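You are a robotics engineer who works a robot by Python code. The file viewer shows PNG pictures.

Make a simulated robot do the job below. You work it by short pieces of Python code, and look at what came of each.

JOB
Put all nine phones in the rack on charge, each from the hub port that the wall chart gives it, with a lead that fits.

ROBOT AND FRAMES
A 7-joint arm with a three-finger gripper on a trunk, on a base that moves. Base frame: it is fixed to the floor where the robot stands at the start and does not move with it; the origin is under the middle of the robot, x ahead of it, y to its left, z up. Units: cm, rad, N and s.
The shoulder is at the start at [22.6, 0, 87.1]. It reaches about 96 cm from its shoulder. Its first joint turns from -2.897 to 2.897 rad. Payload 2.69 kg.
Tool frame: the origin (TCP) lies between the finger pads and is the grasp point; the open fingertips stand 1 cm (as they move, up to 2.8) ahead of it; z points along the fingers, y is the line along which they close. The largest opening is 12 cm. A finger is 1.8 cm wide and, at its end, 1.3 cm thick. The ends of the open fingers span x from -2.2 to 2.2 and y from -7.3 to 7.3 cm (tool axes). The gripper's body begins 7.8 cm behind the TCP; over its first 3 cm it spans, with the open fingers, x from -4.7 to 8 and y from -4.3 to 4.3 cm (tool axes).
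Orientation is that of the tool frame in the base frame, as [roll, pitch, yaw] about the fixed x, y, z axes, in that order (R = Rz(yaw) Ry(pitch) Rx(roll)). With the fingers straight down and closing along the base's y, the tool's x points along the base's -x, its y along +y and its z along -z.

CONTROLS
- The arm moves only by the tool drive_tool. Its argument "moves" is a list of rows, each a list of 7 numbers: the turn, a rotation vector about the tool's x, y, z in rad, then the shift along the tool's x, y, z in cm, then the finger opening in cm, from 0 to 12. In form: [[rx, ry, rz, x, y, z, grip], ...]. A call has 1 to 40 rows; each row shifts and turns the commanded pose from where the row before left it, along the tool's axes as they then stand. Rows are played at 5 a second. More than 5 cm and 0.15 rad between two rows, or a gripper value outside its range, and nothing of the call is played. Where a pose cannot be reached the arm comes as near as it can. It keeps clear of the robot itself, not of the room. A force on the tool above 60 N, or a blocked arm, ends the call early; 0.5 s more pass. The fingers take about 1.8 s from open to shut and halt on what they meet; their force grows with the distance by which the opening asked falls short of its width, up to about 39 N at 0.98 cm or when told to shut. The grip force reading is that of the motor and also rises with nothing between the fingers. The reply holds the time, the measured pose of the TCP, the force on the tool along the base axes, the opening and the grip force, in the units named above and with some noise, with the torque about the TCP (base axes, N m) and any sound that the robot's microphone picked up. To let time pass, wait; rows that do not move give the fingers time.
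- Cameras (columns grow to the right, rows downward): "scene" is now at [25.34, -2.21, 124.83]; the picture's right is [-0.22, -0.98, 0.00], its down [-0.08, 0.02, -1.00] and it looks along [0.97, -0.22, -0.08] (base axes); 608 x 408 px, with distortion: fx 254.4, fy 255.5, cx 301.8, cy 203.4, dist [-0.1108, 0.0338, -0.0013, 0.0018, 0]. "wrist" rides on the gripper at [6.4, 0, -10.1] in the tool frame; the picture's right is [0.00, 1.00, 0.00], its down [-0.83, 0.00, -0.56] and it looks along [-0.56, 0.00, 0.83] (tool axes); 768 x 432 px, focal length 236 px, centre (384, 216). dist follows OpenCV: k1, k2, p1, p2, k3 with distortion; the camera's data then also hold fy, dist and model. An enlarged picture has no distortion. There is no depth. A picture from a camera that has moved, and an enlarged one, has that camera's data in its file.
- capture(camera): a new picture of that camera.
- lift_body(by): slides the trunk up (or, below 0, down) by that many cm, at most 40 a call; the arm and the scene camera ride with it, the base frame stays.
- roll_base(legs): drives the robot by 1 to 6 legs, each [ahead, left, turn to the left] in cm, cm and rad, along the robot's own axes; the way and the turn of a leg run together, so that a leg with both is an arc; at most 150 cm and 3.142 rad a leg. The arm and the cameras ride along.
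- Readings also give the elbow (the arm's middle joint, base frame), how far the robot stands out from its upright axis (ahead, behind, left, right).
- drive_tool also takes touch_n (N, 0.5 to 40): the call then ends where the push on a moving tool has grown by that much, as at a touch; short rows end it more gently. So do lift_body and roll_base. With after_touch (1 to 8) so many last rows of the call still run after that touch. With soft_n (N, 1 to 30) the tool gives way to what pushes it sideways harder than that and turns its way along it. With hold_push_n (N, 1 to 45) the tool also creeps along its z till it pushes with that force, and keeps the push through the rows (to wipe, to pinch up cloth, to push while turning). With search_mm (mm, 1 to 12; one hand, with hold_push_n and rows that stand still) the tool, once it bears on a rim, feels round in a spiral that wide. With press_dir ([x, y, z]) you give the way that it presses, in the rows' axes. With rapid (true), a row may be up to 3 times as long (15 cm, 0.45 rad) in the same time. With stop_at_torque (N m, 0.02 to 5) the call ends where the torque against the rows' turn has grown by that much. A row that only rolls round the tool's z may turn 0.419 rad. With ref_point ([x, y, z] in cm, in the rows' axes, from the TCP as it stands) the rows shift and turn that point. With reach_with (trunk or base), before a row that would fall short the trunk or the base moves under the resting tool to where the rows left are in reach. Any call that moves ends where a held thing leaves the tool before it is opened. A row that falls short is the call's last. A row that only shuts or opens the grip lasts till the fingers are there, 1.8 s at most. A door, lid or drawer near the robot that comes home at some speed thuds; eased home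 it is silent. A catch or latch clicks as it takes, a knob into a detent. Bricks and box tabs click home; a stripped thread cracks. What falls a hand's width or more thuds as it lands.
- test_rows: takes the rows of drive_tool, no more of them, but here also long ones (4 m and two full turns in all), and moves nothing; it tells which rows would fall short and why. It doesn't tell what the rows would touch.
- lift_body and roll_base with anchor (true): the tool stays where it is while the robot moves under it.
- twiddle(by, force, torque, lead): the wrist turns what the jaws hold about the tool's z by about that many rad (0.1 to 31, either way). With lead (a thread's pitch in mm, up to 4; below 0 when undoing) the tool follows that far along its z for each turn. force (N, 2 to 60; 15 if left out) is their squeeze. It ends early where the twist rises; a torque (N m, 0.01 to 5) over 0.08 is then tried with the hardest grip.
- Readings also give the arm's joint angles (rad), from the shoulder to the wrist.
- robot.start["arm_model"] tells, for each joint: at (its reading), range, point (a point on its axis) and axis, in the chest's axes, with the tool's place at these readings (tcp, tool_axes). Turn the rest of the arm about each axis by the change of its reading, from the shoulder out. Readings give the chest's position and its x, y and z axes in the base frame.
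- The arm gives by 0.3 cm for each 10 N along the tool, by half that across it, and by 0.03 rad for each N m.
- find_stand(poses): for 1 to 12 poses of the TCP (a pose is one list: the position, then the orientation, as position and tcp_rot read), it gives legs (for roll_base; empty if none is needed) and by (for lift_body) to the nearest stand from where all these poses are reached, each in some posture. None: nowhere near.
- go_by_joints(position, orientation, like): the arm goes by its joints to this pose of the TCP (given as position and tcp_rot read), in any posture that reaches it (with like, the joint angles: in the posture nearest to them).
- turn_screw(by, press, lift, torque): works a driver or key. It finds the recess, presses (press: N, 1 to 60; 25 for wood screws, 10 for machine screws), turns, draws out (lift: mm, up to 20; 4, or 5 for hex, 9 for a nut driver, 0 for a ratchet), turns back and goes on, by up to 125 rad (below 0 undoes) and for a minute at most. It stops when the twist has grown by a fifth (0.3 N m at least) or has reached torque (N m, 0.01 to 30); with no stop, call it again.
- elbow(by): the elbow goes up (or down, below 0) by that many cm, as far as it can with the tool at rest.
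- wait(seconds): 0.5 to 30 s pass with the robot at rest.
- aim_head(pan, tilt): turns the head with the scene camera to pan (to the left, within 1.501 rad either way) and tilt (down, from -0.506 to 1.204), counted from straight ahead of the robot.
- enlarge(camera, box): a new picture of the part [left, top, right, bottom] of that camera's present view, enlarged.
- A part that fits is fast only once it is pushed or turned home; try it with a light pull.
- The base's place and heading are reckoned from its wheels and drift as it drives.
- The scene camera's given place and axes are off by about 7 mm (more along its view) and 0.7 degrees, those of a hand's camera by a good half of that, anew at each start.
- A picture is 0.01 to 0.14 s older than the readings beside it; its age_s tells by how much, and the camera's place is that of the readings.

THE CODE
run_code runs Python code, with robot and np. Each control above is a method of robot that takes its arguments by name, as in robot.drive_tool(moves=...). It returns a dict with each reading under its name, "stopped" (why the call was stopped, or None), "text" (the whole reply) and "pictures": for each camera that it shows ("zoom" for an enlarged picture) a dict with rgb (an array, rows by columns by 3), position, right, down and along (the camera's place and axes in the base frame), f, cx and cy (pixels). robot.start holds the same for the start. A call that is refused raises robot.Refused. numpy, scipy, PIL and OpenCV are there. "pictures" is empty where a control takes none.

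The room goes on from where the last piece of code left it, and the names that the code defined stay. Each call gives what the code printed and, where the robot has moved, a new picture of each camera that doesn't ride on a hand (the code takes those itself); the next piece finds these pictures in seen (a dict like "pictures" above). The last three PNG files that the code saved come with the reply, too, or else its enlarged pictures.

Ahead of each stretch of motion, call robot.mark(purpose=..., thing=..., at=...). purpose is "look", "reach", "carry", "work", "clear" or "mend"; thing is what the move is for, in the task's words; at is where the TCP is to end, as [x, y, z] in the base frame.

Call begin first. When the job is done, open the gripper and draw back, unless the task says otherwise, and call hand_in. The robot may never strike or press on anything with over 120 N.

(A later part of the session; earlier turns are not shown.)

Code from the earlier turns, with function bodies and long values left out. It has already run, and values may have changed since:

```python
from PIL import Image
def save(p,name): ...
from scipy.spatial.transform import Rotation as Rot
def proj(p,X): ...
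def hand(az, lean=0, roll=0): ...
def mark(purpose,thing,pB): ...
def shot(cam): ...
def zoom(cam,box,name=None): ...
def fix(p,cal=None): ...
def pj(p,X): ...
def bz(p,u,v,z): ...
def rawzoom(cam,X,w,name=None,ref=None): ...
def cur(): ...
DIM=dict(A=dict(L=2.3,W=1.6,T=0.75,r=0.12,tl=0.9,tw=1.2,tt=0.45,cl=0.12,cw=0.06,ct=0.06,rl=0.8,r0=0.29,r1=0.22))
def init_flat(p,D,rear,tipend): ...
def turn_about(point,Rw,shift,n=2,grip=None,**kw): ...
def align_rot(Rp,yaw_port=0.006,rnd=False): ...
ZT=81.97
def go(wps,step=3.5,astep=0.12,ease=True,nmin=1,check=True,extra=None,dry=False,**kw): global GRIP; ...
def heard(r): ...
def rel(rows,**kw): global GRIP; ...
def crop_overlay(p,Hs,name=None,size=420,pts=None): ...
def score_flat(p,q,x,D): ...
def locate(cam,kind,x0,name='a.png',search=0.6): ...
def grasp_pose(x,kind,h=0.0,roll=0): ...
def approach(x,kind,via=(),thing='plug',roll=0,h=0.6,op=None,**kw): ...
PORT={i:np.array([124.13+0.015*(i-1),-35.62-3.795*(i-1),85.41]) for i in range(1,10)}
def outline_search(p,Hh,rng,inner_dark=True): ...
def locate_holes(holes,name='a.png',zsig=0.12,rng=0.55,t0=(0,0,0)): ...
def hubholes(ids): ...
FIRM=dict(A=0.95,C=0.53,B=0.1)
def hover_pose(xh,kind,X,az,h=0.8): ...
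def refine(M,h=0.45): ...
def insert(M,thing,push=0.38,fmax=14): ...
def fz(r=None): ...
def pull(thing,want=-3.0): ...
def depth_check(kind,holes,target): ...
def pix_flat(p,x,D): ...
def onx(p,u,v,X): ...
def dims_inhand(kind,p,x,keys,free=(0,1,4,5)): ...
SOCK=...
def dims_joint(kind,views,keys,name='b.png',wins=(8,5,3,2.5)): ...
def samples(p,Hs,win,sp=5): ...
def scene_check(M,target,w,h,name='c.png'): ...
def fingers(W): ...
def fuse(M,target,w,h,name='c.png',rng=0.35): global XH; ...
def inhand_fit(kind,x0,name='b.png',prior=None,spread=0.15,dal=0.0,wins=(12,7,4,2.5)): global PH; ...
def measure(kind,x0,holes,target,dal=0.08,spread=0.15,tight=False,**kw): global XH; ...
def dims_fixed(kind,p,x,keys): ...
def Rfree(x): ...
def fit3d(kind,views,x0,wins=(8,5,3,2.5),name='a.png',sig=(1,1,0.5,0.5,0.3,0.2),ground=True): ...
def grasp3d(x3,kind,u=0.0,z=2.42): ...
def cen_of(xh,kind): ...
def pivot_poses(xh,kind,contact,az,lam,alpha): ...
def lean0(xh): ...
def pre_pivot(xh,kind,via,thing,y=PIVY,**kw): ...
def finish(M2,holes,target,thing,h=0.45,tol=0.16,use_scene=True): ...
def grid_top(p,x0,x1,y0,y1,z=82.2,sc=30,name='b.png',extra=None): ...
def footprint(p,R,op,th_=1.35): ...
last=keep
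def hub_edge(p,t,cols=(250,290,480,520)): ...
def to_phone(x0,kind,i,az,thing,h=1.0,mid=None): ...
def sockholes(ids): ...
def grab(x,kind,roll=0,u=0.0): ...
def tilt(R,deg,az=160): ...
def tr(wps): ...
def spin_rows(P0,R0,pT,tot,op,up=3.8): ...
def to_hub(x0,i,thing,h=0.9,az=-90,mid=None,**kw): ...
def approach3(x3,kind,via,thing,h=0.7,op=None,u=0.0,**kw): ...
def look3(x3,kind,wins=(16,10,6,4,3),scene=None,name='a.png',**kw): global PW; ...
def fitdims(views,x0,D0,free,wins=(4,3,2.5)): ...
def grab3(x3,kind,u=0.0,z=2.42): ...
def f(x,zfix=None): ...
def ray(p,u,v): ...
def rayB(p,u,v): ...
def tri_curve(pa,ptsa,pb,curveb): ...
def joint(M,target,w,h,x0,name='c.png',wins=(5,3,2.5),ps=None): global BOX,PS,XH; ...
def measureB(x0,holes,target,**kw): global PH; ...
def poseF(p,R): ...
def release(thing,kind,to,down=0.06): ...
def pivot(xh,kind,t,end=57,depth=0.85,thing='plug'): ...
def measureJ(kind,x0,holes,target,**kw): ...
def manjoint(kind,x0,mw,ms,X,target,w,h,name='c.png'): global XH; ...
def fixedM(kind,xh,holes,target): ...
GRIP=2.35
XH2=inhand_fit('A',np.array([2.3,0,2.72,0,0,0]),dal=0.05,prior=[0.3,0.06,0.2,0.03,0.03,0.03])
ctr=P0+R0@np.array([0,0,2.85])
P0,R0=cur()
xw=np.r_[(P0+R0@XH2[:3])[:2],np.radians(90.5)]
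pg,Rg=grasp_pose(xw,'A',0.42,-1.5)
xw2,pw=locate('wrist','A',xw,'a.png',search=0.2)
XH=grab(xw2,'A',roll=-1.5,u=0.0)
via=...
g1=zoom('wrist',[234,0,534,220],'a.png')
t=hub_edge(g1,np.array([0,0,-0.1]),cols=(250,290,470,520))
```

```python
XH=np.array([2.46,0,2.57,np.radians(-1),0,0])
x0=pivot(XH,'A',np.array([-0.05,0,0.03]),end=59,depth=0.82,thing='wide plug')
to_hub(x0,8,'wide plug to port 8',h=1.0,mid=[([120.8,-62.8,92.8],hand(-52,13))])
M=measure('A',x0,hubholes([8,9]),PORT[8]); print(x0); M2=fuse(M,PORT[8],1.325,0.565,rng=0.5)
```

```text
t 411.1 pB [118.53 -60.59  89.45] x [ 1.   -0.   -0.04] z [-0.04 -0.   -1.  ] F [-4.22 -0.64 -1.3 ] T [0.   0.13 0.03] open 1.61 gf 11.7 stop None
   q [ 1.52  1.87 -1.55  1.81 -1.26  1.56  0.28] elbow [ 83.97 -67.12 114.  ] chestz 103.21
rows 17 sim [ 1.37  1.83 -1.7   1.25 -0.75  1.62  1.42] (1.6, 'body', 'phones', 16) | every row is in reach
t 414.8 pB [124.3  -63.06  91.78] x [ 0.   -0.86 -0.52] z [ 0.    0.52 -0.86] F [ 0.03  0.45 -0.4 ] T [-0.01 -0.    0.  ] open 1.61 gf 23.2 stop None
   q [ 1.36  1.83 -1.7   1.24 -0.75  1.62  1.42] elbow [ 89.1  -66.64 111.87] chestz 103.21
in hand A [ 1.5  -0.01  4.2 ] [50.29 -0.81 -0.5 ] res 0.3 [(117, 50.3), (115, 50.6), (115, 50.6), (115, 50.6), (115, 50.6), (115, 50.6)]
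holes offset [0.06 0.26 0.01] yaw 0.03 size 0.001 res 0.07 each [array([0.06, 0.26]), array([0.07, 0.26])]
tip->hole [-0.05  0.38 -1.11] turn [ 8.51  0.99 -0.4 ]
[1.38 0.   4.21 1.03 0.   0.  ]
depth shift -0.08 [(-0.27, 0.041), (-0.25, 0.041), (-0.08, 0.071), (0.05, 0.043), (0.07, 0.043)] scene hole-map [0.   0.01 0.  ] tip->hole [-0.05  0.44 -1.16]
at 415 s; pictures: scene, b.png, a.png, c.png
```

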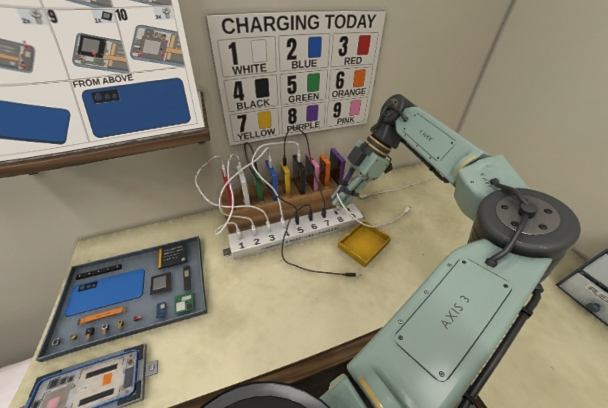

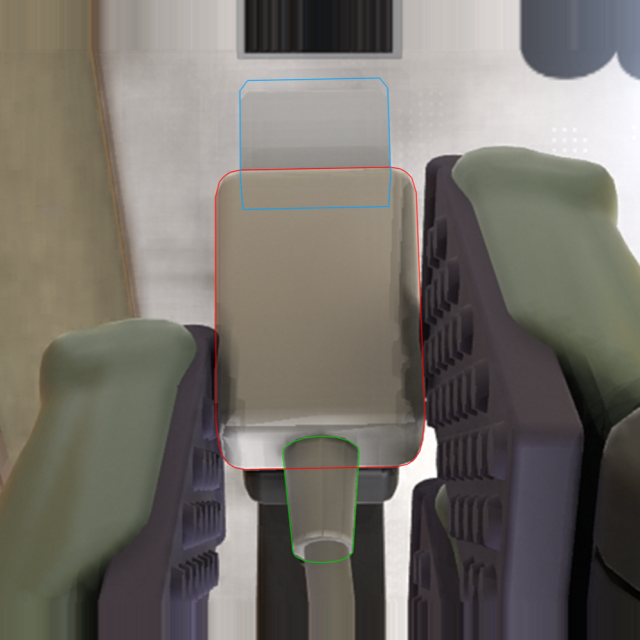

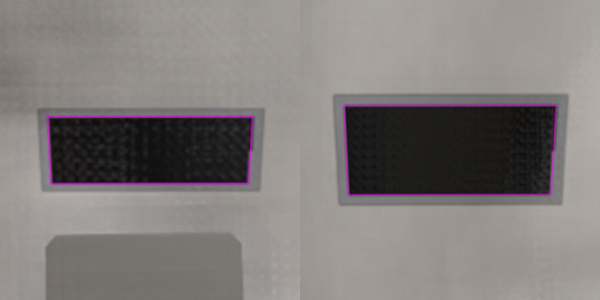

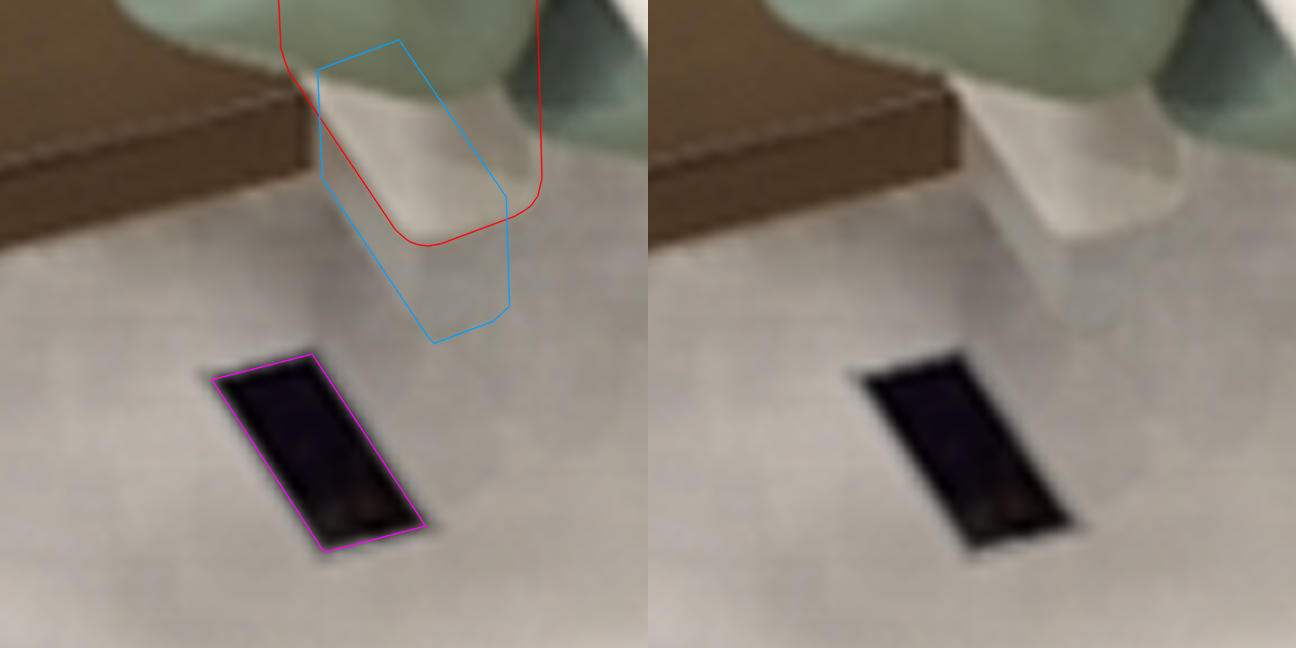

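```python
M2['Rw']=Rot.from_rotvec(Rot.from_matrix(M2['Rw']).as_rotvec()*[0.78,1,0.5]).as_matrix()
mark('work','press the wide plug into port 8',cur()[0]+M2['X']-M2['tip']-[0,0,0.9])
refine(M2,0.45); M=measure('A',XH,hubholes([8,9]),PORT[8],tight=True); M2=fuse(M,PORT[8],1.325,0.565)
```

```text
t 415.7 pB [124.29 -63.25  90.81] x [-0.01 -0.79 -0.61] z [-0.01  0.61 -0.79] F [0.44 0.55 0.1 ] T [ 0.02 -0.05  0.02] open 1.61 gf 22.4 stop None
   q [ 1.34  1.77 -1.7   1.16 -0.7   1.68  1.4 ] elbow [ 90.26 -67.15 110.06] chestz 103.21
in hand A [ 1.5  -0.01  4.29] [46.12 -0.94 -0.44] res 0.39 [(123, 46.1)]
holes offset [ 0.04  0.21 -0.11] yaw 0.08 size -0.0 res 0.15 each [array([0.04, 0.07]), array([0.05, 0.1 ])]
tip->hole [ 0.04 -0.05 -0.31] turn [ 6.37  0.07 -0.34]
depth shift -0.23 [(-0.25, 0.139), (0.12, 0.095), (0.14, 0.096), (0.26, 0.088)] scene hole-map [-0.01  0.03 -0.  ] tip->hole [ 0.04  0.14 -0.44]
at 416 s; pictures: scene, b.png, a.png, c.png
```

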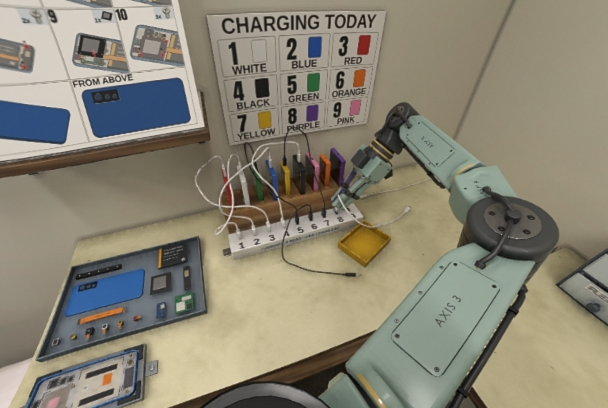

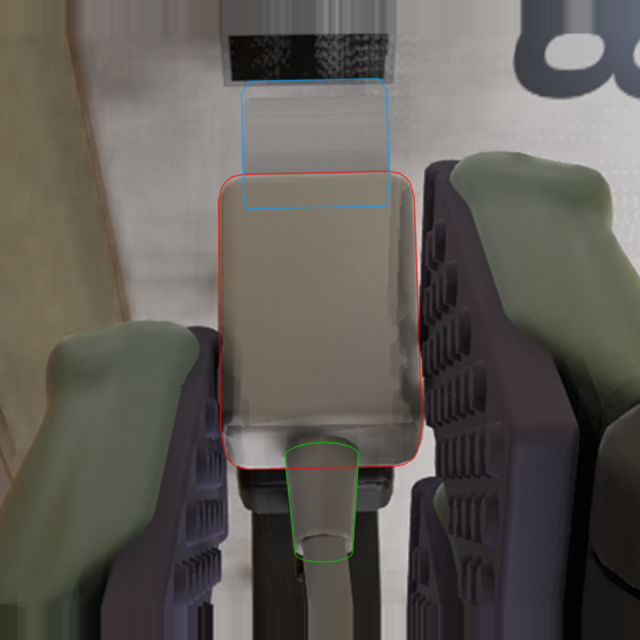

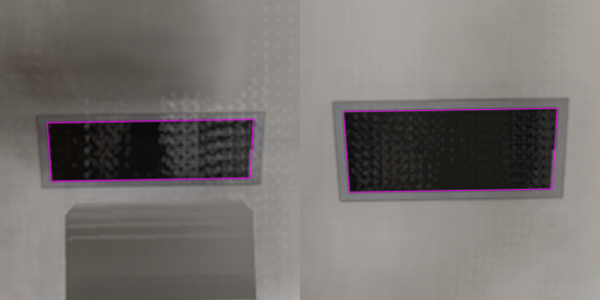

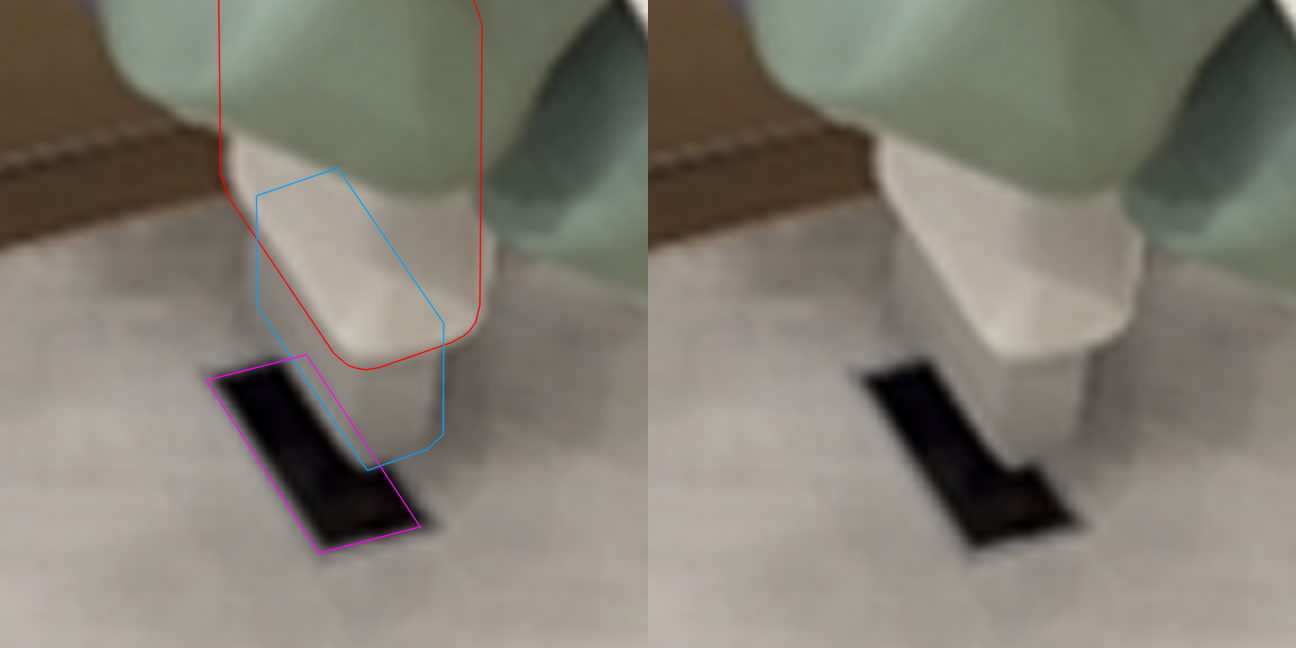

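```python
def closeups(target,half=130,g=0.75,k=4.3):
    global PS,BOX
    Image.fromarray(np.clip(PH['rgb'][:,384-half:384+half].astype(float)**g*k,0,255).astype(np.uint8)).resize((half*6,1296),Image.LANCZOS).save('b.png')
    acc=[rawzoom('scene',np.array(target)+[0,0,0.5],100) for i in range(5)]; PS=acc[0]; u=pj(PS,np.array(target)+[0,0,0.6]); BOX=(int(u[0]-30),int(u[1]-40),int(u[0]+30),int(u[1]+32))
    im=np.mean([a['rgb'].astype(float) for a in acc if (a['cx'],a['cy'])==(PS['cx'],PS['cy'])],0); c=im[BOX[1]:BOX[3],BOX[0]:BOX[2]]; lo,hi=np.percentile(c,[1,99.5])
    Image.fromarray(np.clip((c-lo)/(hi-lo)*255,0,255).astype(np.uint8)).resize((c.shape[1]*16,c.shape[0]*16),Image.BICUBIC).save('a.png')
    q=fix(PS); v=proj(q,np.array(target)+[0,0,1])-proj(q,target); print(BOX,'vertical in picture',180-np.degrees(np.arctan2(v[0],v[1])))
closeups(PORT[8],g=1,k=1.3)
```

```text
(272, 161, 332, 233) vertical in picture 7.784113600640978
at 416 s; pictures: b.png, a.png
```

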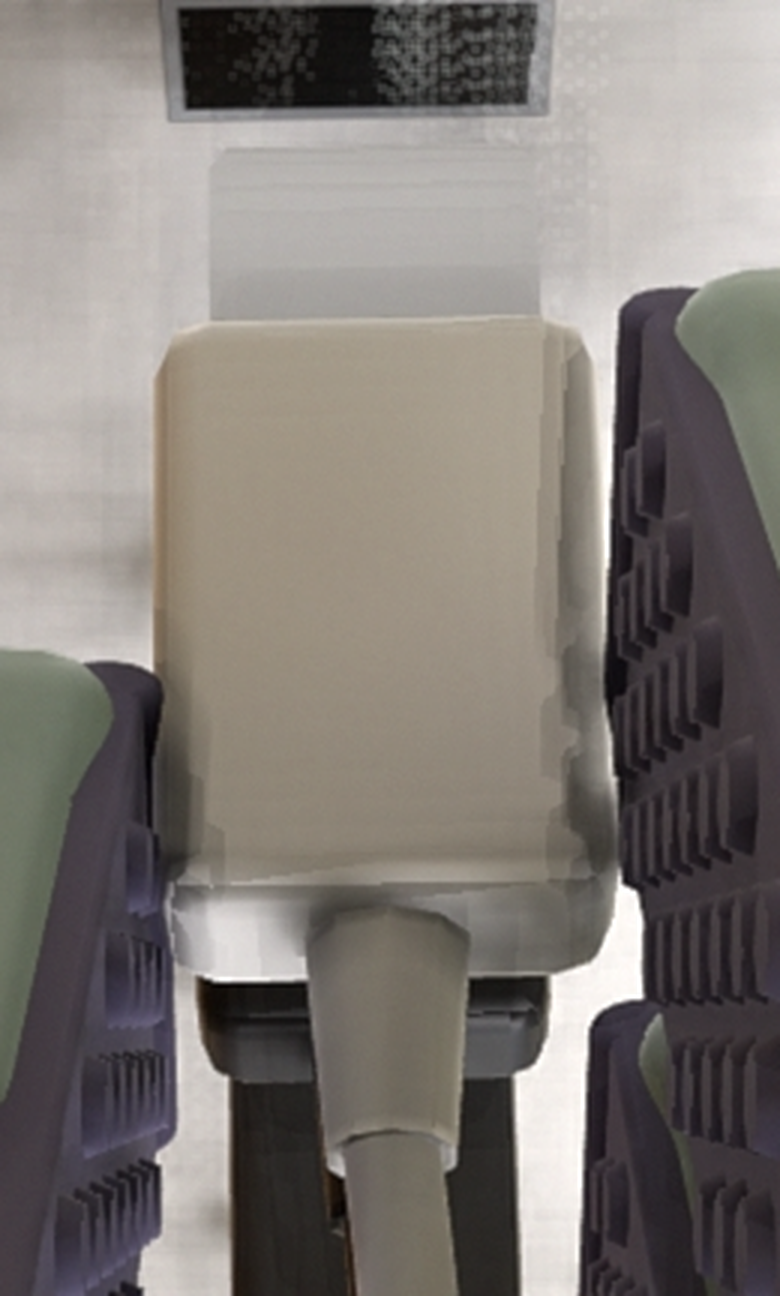

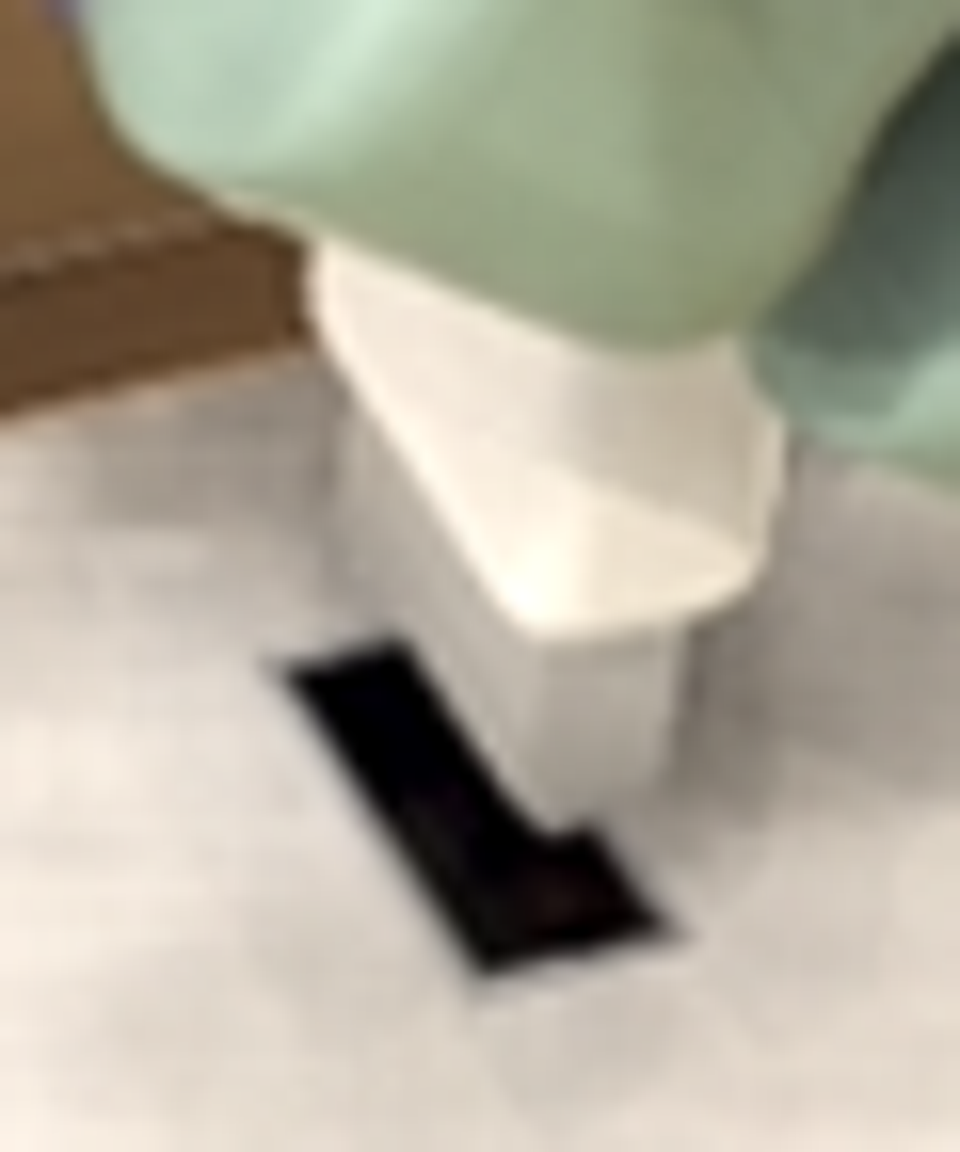

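```python
def W_(pts,half=130): return [(k,384-half+(x+0.5)/3-0.5,(y+0.5)/3-0.5) for k,x,y in pts]
def S_(pts): return [(k,BOX[0]+(x+0.5)/16-0.5,BOX[1]+(y+0.5)/16-0.5) for k,x,y in pts]
mw=W_([('tip',270,148),('tip',480,145),('tip',210,190),('tip',536,190),('tip',210,300),('tip',540,300),('body',250,320),('body',500,315),('body',153,400),('body',595,400),('body',154,600),('body',608,640),('body',618,860),('body',160,860),('body',260,979),('body',520,973),('rel',308,950),('rel',470,950),('rel',329,1150),('rel',458,1150)])
ms=S_([('tip',688,660),('tip',672,770),('tip',578,830),('tip',480,745),('tip',425,670),('body',620,636),('body',430,490),('body',350,380),('body',785,460),('body',310,270)])
M3=dict(M,pose=cur()); M4=manjoint('A',np.array([1.5,0,4.12,np.radians(53),-0.015,0]),mw,ms,M['X'],PORT[8],1.325,0.565)
```

```text
[1.53 0.   4.02] [54.44 -0.63 -1.8 ] [-5.3 -7.1 -0.6 -1.3 -0.6 -1.3  1.  -0.3  0.1 -3.6 -1.  -2.3 -1.7 -4.7 -0.5  0.  -2.6 -1.7 -2.6 -0.9  0.8  1.7  2.7 -2.9 -2.5  2.3  0.5  0.8 -0.1 -0.5  0.1  0.  -0.3
  0.3  0.1 -1.6]
tip->hole [ 0.06  0.01 -0.49] turn [-1.95 -0.21 -1.66]
at 416 s; pictures: c.png
```

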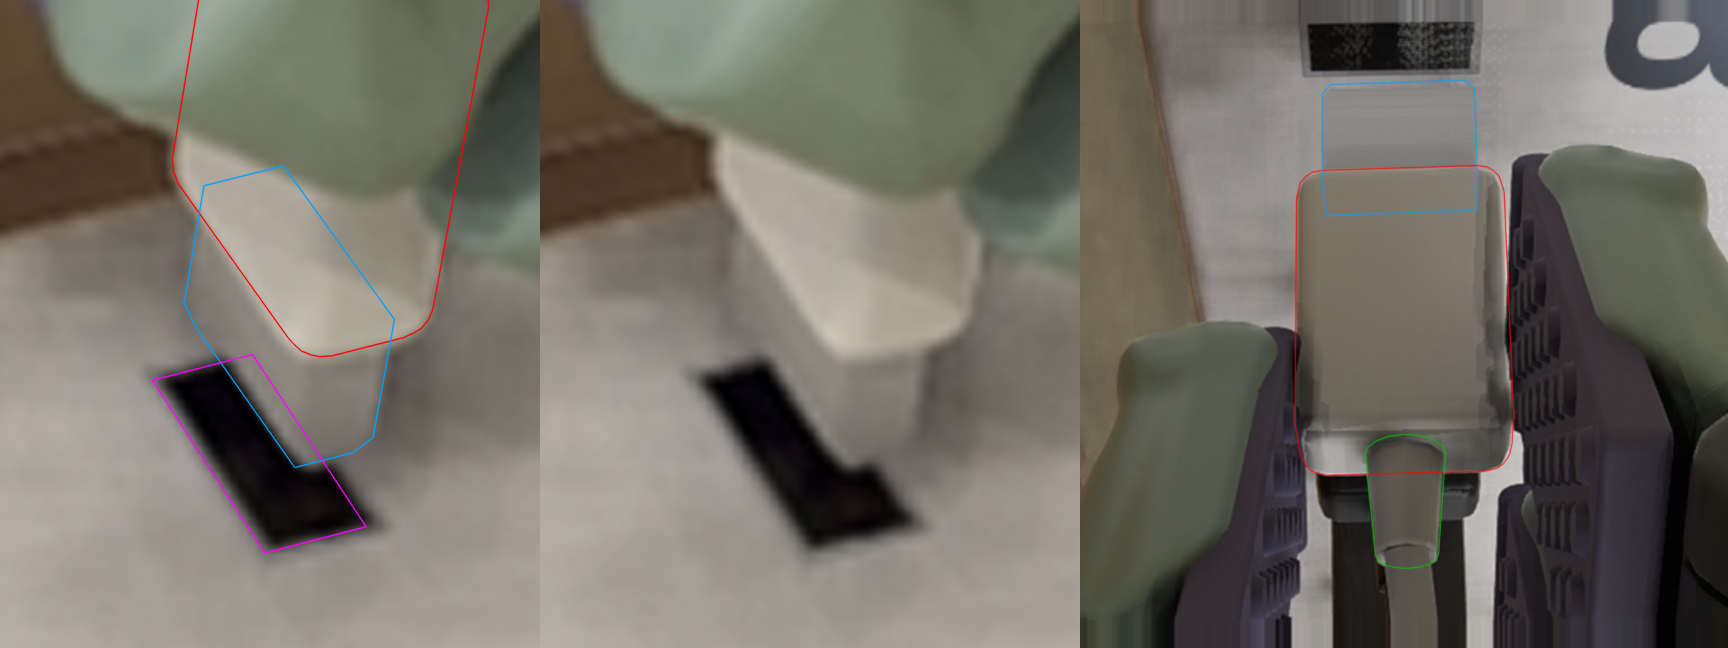

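```python
XJ=XH.copy(); Mw=manjoint('A',XJ,mw,[],M['X'],PORT[8],1.325,0.565,name='a.png')
M5=dict(M4); M5['tip']=(M4['tip']+Mw['tip'])/2; print(M5['X']-M5['tip'],np.degrees(Rot.from_matrix(Mw['Rw']).as_rotvec()))
```

```text
[ 1.44 -0.01  4.2 ] [54.86 -0.86 -1.05] [-0.1 -1.4 -0.3  0.8 -0.1  0.5  4.3  3.6  1.1 -1.5  0.4 -0.8 -0.6 -2.8  0.9  1.1 -1.6 -1.5 -0.6 -0.  -0.3 -0.1  0.6  0.1 -0.1  0.7]
tip->hole [ 0.05 -0.17 -0.41] turn [-2.37  0.   -0.89]
[ 0.05 -0.08 -0.45] [-2.37  0.   -0.89]
at 416 s; pictures: a.png
```

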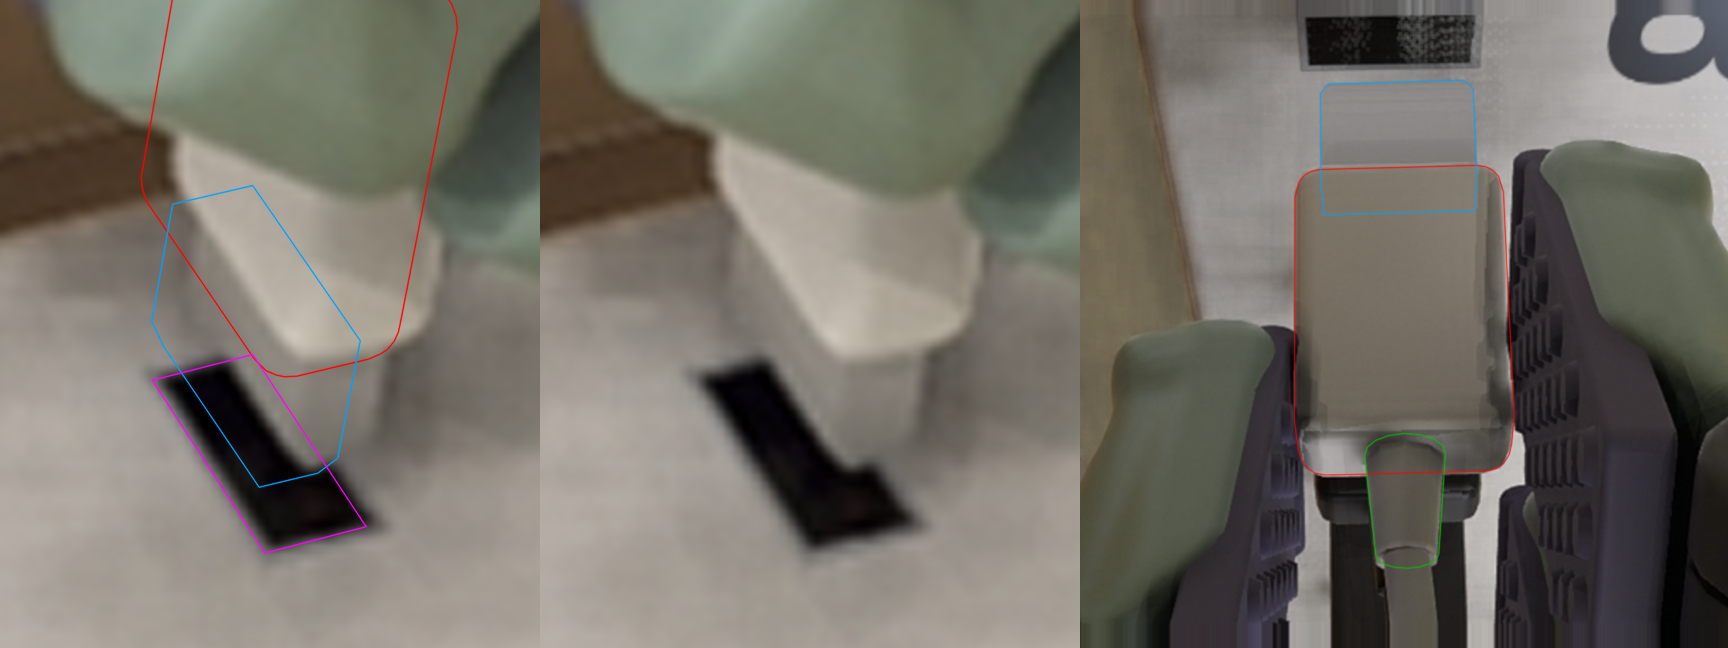

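```python
M5['tip']=M5['X']-np.array([0.055,-0.035,-0.48])
r=insert(M5,'wide plug into port 8',push=0.48,fmax=15)
if heard(r) and fz()[2]>3: pull('wide plug',-6); print(last['mean force'])
zoom('wrist',[320,105,448,177],'a.png'); p2=zoom('scene',[280,130,460,280],'b.png')
```

```text
t 418.3 pB [124.35 -63.26  89.55] x [-0.   -0.79 -0.61] z [-0.01  0.61 -0.79] F [-0.14  0.55 10.6 ] T [0.1  0.02 0.03] open 1.61 gf 23.4 stop None
   q [ 1.34  1.75 -1.71  1.16 -0.71  1.67  1.38] elbow [ 90.13 -67.05 108.98] chestz 103.16
   ['heard: snap']
   ['heard: snap']
t 419.2 pB [124.35 -63.4   89.44] x [-0.01 -0.79 -0.61] z [-0.01  0.61 -0.79] F [-0.07  0.27 -2.2 ] T [-0.05 -0.02 -0.03] open 1.61 gf 22.9 stop None
   q [ 1.34  1.75 -1.71  1.16 -0.71  1.67  1.38] elbow [ 89.92 -66.75 109.17] chestz 103.25
[-0.91, 0.09, -2.47]
at 419 s; pictures: scene, a.png, b.png
```

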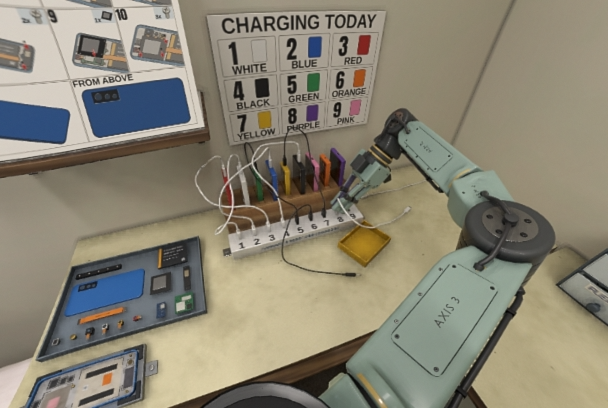

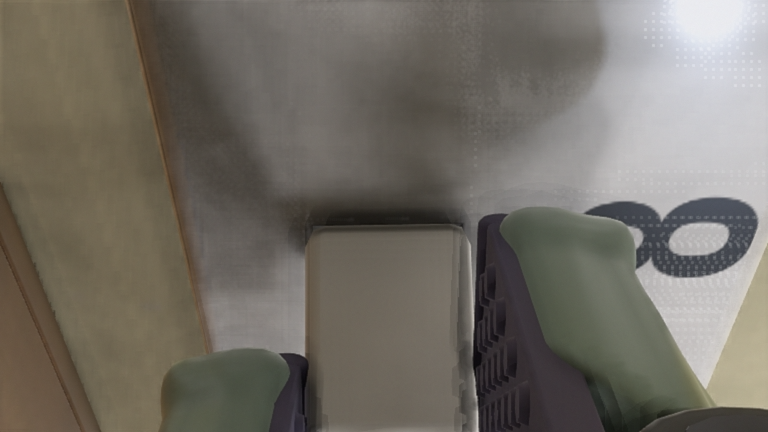

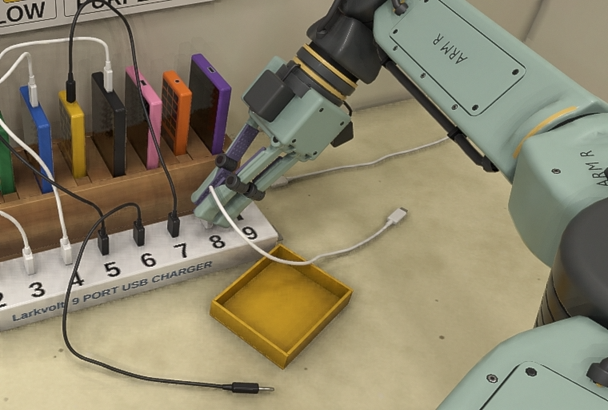

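```python
X=bz(p2,398,216,ZT+0.4); p=rawzoom('scene',X,100,'b.png')
x0=init_flat(p2,DIM['C'],(388,225),(407,209)); print(X,x0); xw,pp=locate('scene','C',x0,'a.png',search=0.4)
x3=fit3d('C',[(pp,np.zeros(3))],[xw[0],xw[1],ZT+0.4,xw[2],0.1,0],name='c.png',sig=(1,1,0.5,0.5,0.4,0.6))
```

```text
[120.89 -84.92  82.37] [np.float64(121.26915457846754), np.float64(-85.96802585541562), np.float64(-1.1895180611474312)]
scene C [121.41 -85.8 ] -66.4 res 0.63 scores [28, 28, 28, 28, 28, 28, 28]
3d [121.42 -85.77  82.35] [-64.83   3.91   5.98] 0.88
at 419 s; pictures: b.png, a.png, c.png
```

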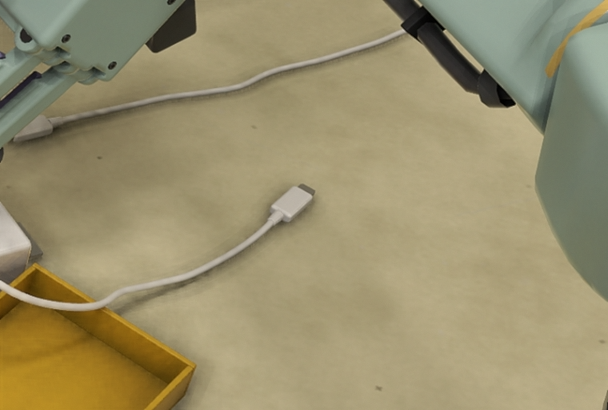

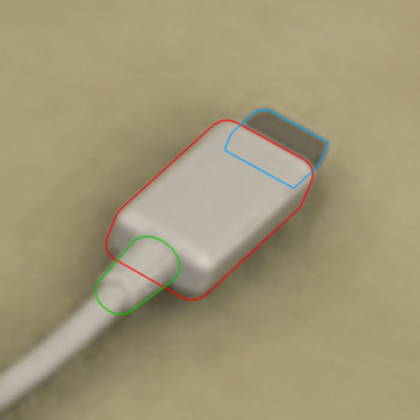

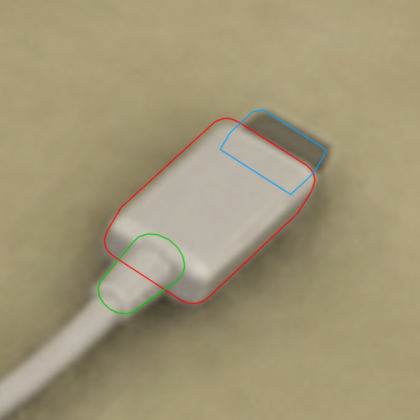

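```python
via=release('wide plug in port 8','A',[123,-73,95])
xw=approach(xw,'C',via+[([123,-73.5,94.5],hand(-80,14),2.6)],'small plug of the port 8 lead',astep=0.13)
xw2,pw=locate('wrist','C',xw,'a.png',search=0.15); x3=fit3d('C',[(pw,np.zeros(3))],[xw2[0],xw2[1],ZT+0.36,xw2[2],0.03,0],name='b.png'); p2=zoom('scene',[240,110,480,290],'c.png')
```

```text
t 420.2 pB [124.36 -63.39  89.47] x [-0.01 -0.79 -0.61] z [-0.01  0.61 -0.79] F [1.19 1.04 0.1 ] T [-0.02 -0.01 -0.02] open 2.93 gf 0.1 stop None
   q [ 1.34  1.75 -1.71  1.16 -0.71  1.67  1.39] elbow [ 90.1  -67.09 109.17] chestz 103.26
rows 12 sim [ 1.39  1.82 -1.84  1.06 -1.22  1.47  0.77] (1.5, 'body', 'phones', 0) | every row is in reach
t 423.0 pB [120.35 -83.76  85.54] x [ 0.4  -0.92 -0.  ] z [-0.  0. -1.] F [ 0.01  0.81 -0.1 ] T [0.   0.02 0.03] open 2.64 gf 0.2 stop None
   q [ 1.38  1.82 -1.83  1.05 -1.22  1.48  0.77] elbow [ 88.39 -67.22 111.18] chestz 103.26
wrist C [121.44 -86.09] -66.8 res 0.17 scores [193, 193, 193, 162, 122, 49, 46]
wrist C [121.45 -86.11] -66.8 res 0.23 scores [211, 211, 211, 211, 211, 210, 210]
3d [121.45 -86.1   82.38] [-66.81  -2.44   0.16] 0.29
at 423 s; pictures: scene, a.png, b.png, c.png
```

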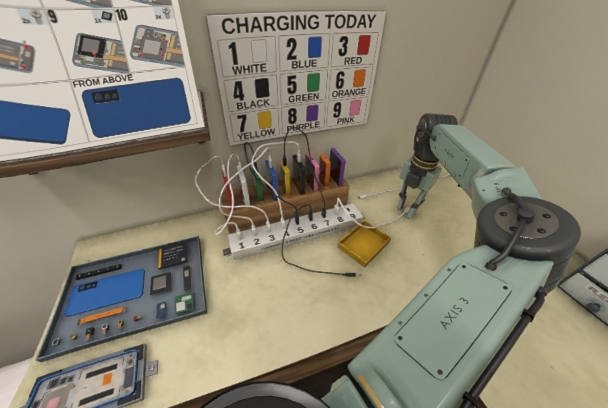

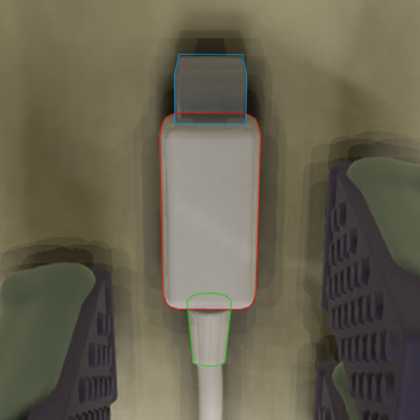

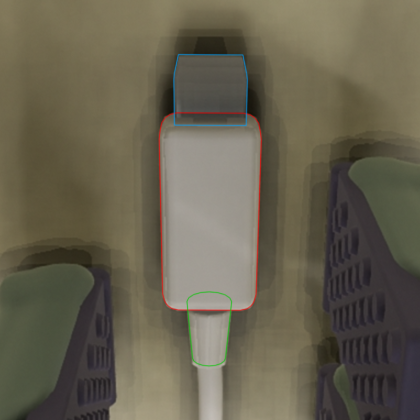

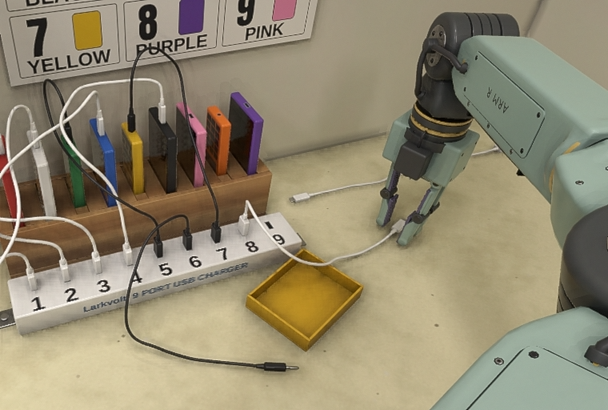

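```python
XH=grab(xw2,'C'); assert 1.1<last['opening']<1.3 and 2.1<XH[0]<2.6 and XH[2]<2.8
XH[3:]=0; XH[1]=0
pre_pivot(XH,'C',[([118.5,-81.5,90.5],hand(-60)),([111.5,-71,94.5],hand(-35,3)),([112.5,-62.5,92],hand(-8,10))],'small plug to the purple phone',y=-61.0)
g1=zoom('wrist',[234,0,534,220],'a.png'); p2=zoom('scene',[240,110,500,330],'c.png')
for i in (9,): print(i,pj(g1,PORT[i]-[0.66,0,0]))
t=hub_edge(g1,np.array([0,0,-0.1]),cols=(150,200,470,520)); print(t)
```

```text
grab corr [ 0.24 -0.09 -0.  ] 0.72 [-0.  0.  0.]
t 425.7 pB [120.41 -83.68  84.92] x [ 0.4  -0.92 -0.  ] z [ 0.  0. -1.] F [-0.43 -0.33  0.4 ] T [0.01 0.   0.  ] open 1.17 gf 11.1 stop None
   q [ 1.38  1.81 -1.84  1.05 -1.23  1.47  0.77] elbow [ 88.29 -67.13 110.93] chestz 103.26
in hand C [2.44 0.02 2.55] [-0.06  0.08 -0.29] res 0.25 [(138, -0.1), (113, -0.0), (98, -0.0)]
rows 15 sim [ 1.41  1.93 -1.7   1.7  -1.17  1.64  0.23] (1.4, 'body', 'phones', 14) | every row is in reach
t 429.1 pB [117.73 -61.12  87.73] x [ 0.97 -0.   -0.24] z [-0.24  0.01 -0.97] F [ 1.42 -0.15  0.1 ] T [ 0.02 -0.02  0.02] open 1.17 gf 11.1 stop None
   q [ 1.41  1.85 -1.64  1.68 -1.23  1.71  0.26] elbow [ 88.1  -66.63 112.99] chestz 103.33
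9 [649.5   82.29]
edge X [120.38 120.37 120.4  120.4 ] expected 120.47
[-0.02  0.   -0.1 ]
at 429 s; pictures: scene, b.png, a.png, c.png
```

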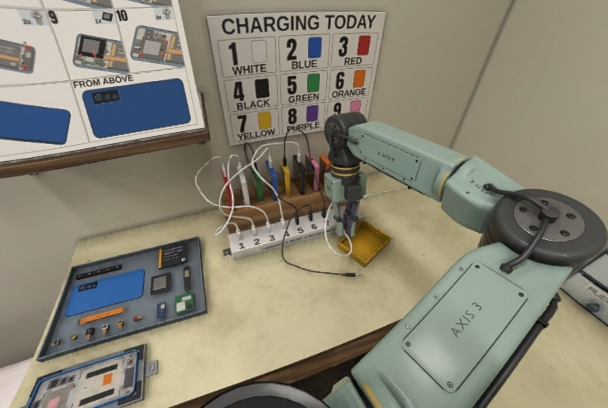

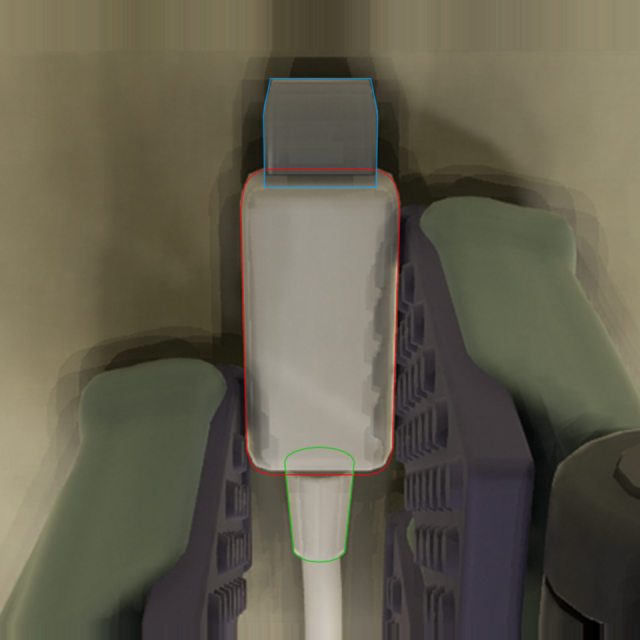

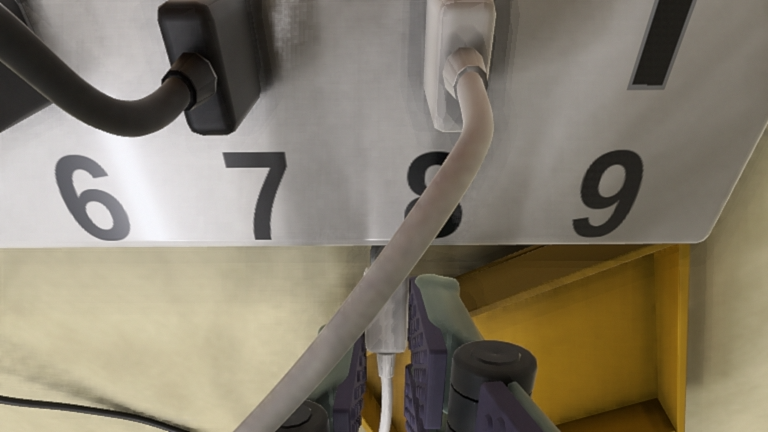

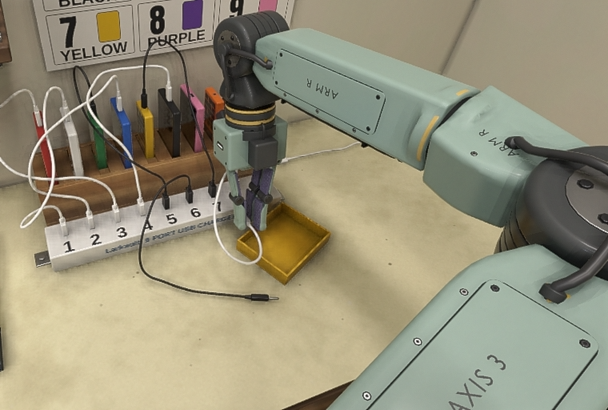

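```python
x0=pivot(XH,'C',np.array([-0.03,0,0.0]),end=65,depth=0.82,thing='small plug'); print(x0)
p,R=hover_pose(x0,'C',SOCK[9],90,1.1); print(p); P0,R0=cur(); mark('carry','small plug to the purple phone',p)
go([(P0+[-0.3,0,1.8],R0),([117.5,-66,98],hand(10,2)),([120.5,-72.5,103.5],hand(55,12)),([127,-72,105.8],hand(88,24),FIRM['C'])],astep=0.13)
w=shot('wrist'); save(w,'a.png'); p2=zoom('scene',[240,80,480,290],'c.png'); XH1=inhand_fit('C',x0,dal=0.08)
```

```text
t 431.3 pB [118.87 -61.2   89.46] x [ 1.    0.   -0.04] z [-0.04 -0.   -1.  ] F [-2.23  0.74 -0.1 ] T [-0.01  0.16 -0.01] open 1.17 gf 10.3 stop None
   q [ 1.51  1.84 -1.54  1.79 -1.29  1.57  0.27] elbow [ 84.29 -67.53 113.03] chestz 103.33
[1.24 0.   4.26 1.13 0.   0.  ]
[133.81 -65.29 103.91]
rows 16 sim [ 1.25  2.02 -1.49  1.31 -1.58  1.8  -1.52] (4.5, 'body', 'phones', 0) | every row is in reach
t 435.0 pB [127.06 -72.03 105.67] x [ 0.03  0.91 -0.4 ] z [-0.01 -0.4  -0.91] F [0.22 0.57 0.1 ] T [-0.02 -0.03 -0.01] open 1.17 gf 22.9 stop None
   q [ 1.25  2.02 -1.5   1.31 -1.57  1.79 -1.52] elbow [ 92.12 -62.61 119.37] chestz 103.33
in hand C [1.25 0.02 4.16] [60.84  0.13 -0.09] res 0.41 [(118, 60.8), (118, 60.8), (118, 60.8), (118, 60.8), (118, 60.8), (118, 60.8)]
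at 435 s; pictures: scene, a.png, c.png, b.png
```

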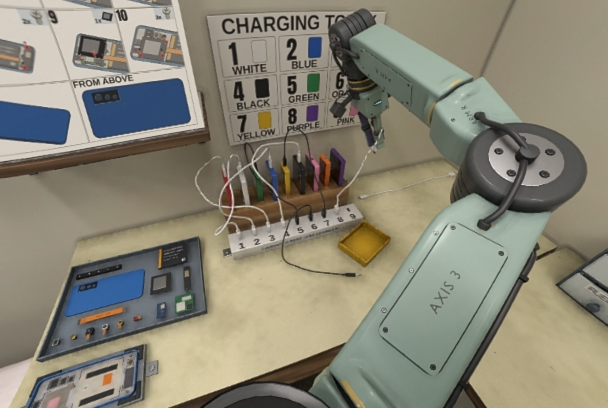

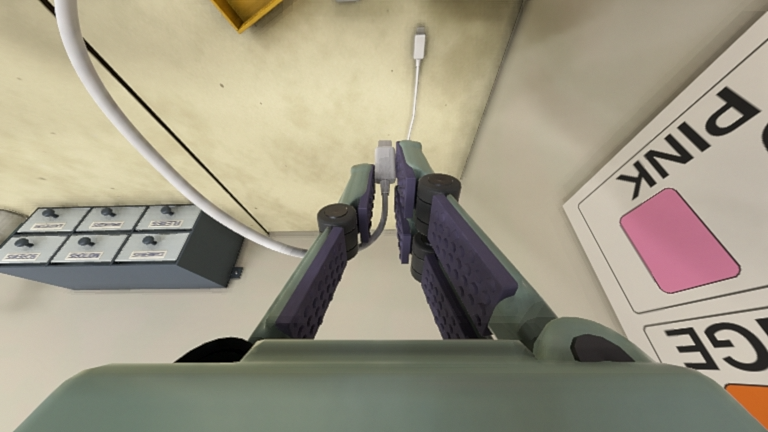

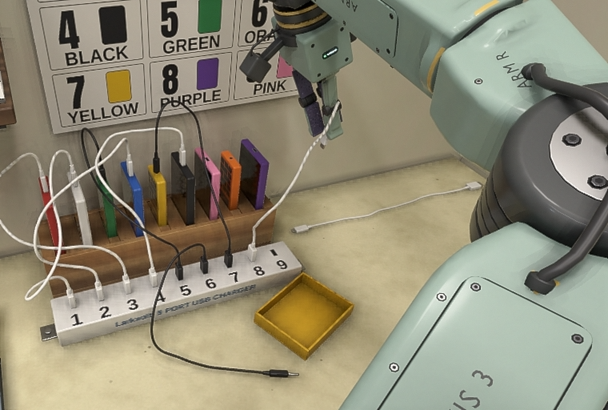

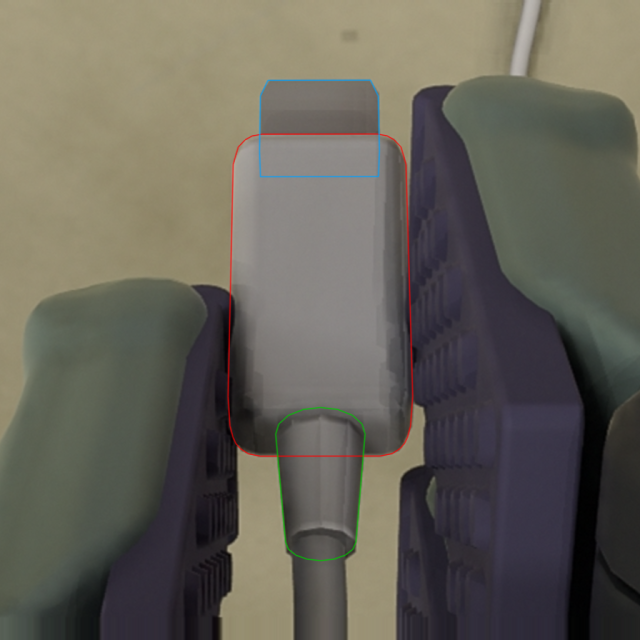

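```python
x0=np.array([1.25,0.02,4.16,np.radians(61),0,0]); p,R=hover_pose(x0,'C',SOCK[9],90,1.1)
go([([132.6,-69,105.4],R),(p,R)],step=2.5)
w=shot('wrist'); M=measure('C',x0,sockholes([9,8]),SOCK[9],spread=0.1,dal=0.04); M2=joint(dict(M,pose=cur()),SOCK[9],0.953,0.355,x0); save(w,'b.png')
```

```text
rows 7 sim [ 1.03  2.01 -1.58  1.27 -1.65  1.79 -1.41] (2.0, 'wrist', 'wall', 5) | every row is in reach
t 436.7 pB [133.87 -64.94 103.86] x [ 0.    0.88 -0.48] z [-0.   -0.48 -0.88] F [-0.29 -0.29  0.8 ] T [-0.02 -0.01 -0.02] open 1.17 gf 22.1 stop None
   q [ 1.02  2.02 -1.59  1.26 -1.64  1.8  -1.4 ] elbow [ 98.68 -59.23 118.79] chestz 103.33
in hand C [1.25 0.02 4.17] [60.79  0.15 -0.03] res 0.33 [(122, 60.8), (122, 60.8), (122, 60.8), (122, 60.8), (122, 60.8), (122, 60.8)]
holes offset [ 0.14 -0.04 -0.07] yaw 0.15 size 0.005 res 0.15 each [array([0.14, 0.03]), array([0.12, 0.  ])]
tip->hole [ 0.09 -0.16 -1.24] turn [-0.45 -0.05  0.54]
  joint 126 [1.27 0.02 4.1 ] [60.96  0.18 -0.35] [0.   0.12]
  joint 134 [1.31 0.02 3.99] [61.62  0.18 -0.02] [ 0.01 -0.04]
  joint 128 [1.17 0.02 4.41] [59.34  0.15 -0.16] [-0.01 -0.04]
scene hole-map [-0.02 -0.29  0.  ] tip->hole [ 0.09 -0.3  -1.37] turn [ 0.39 -0.02  0.4 ]
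at 437 s; pictures: scene, a.png, c.png, b.png
```

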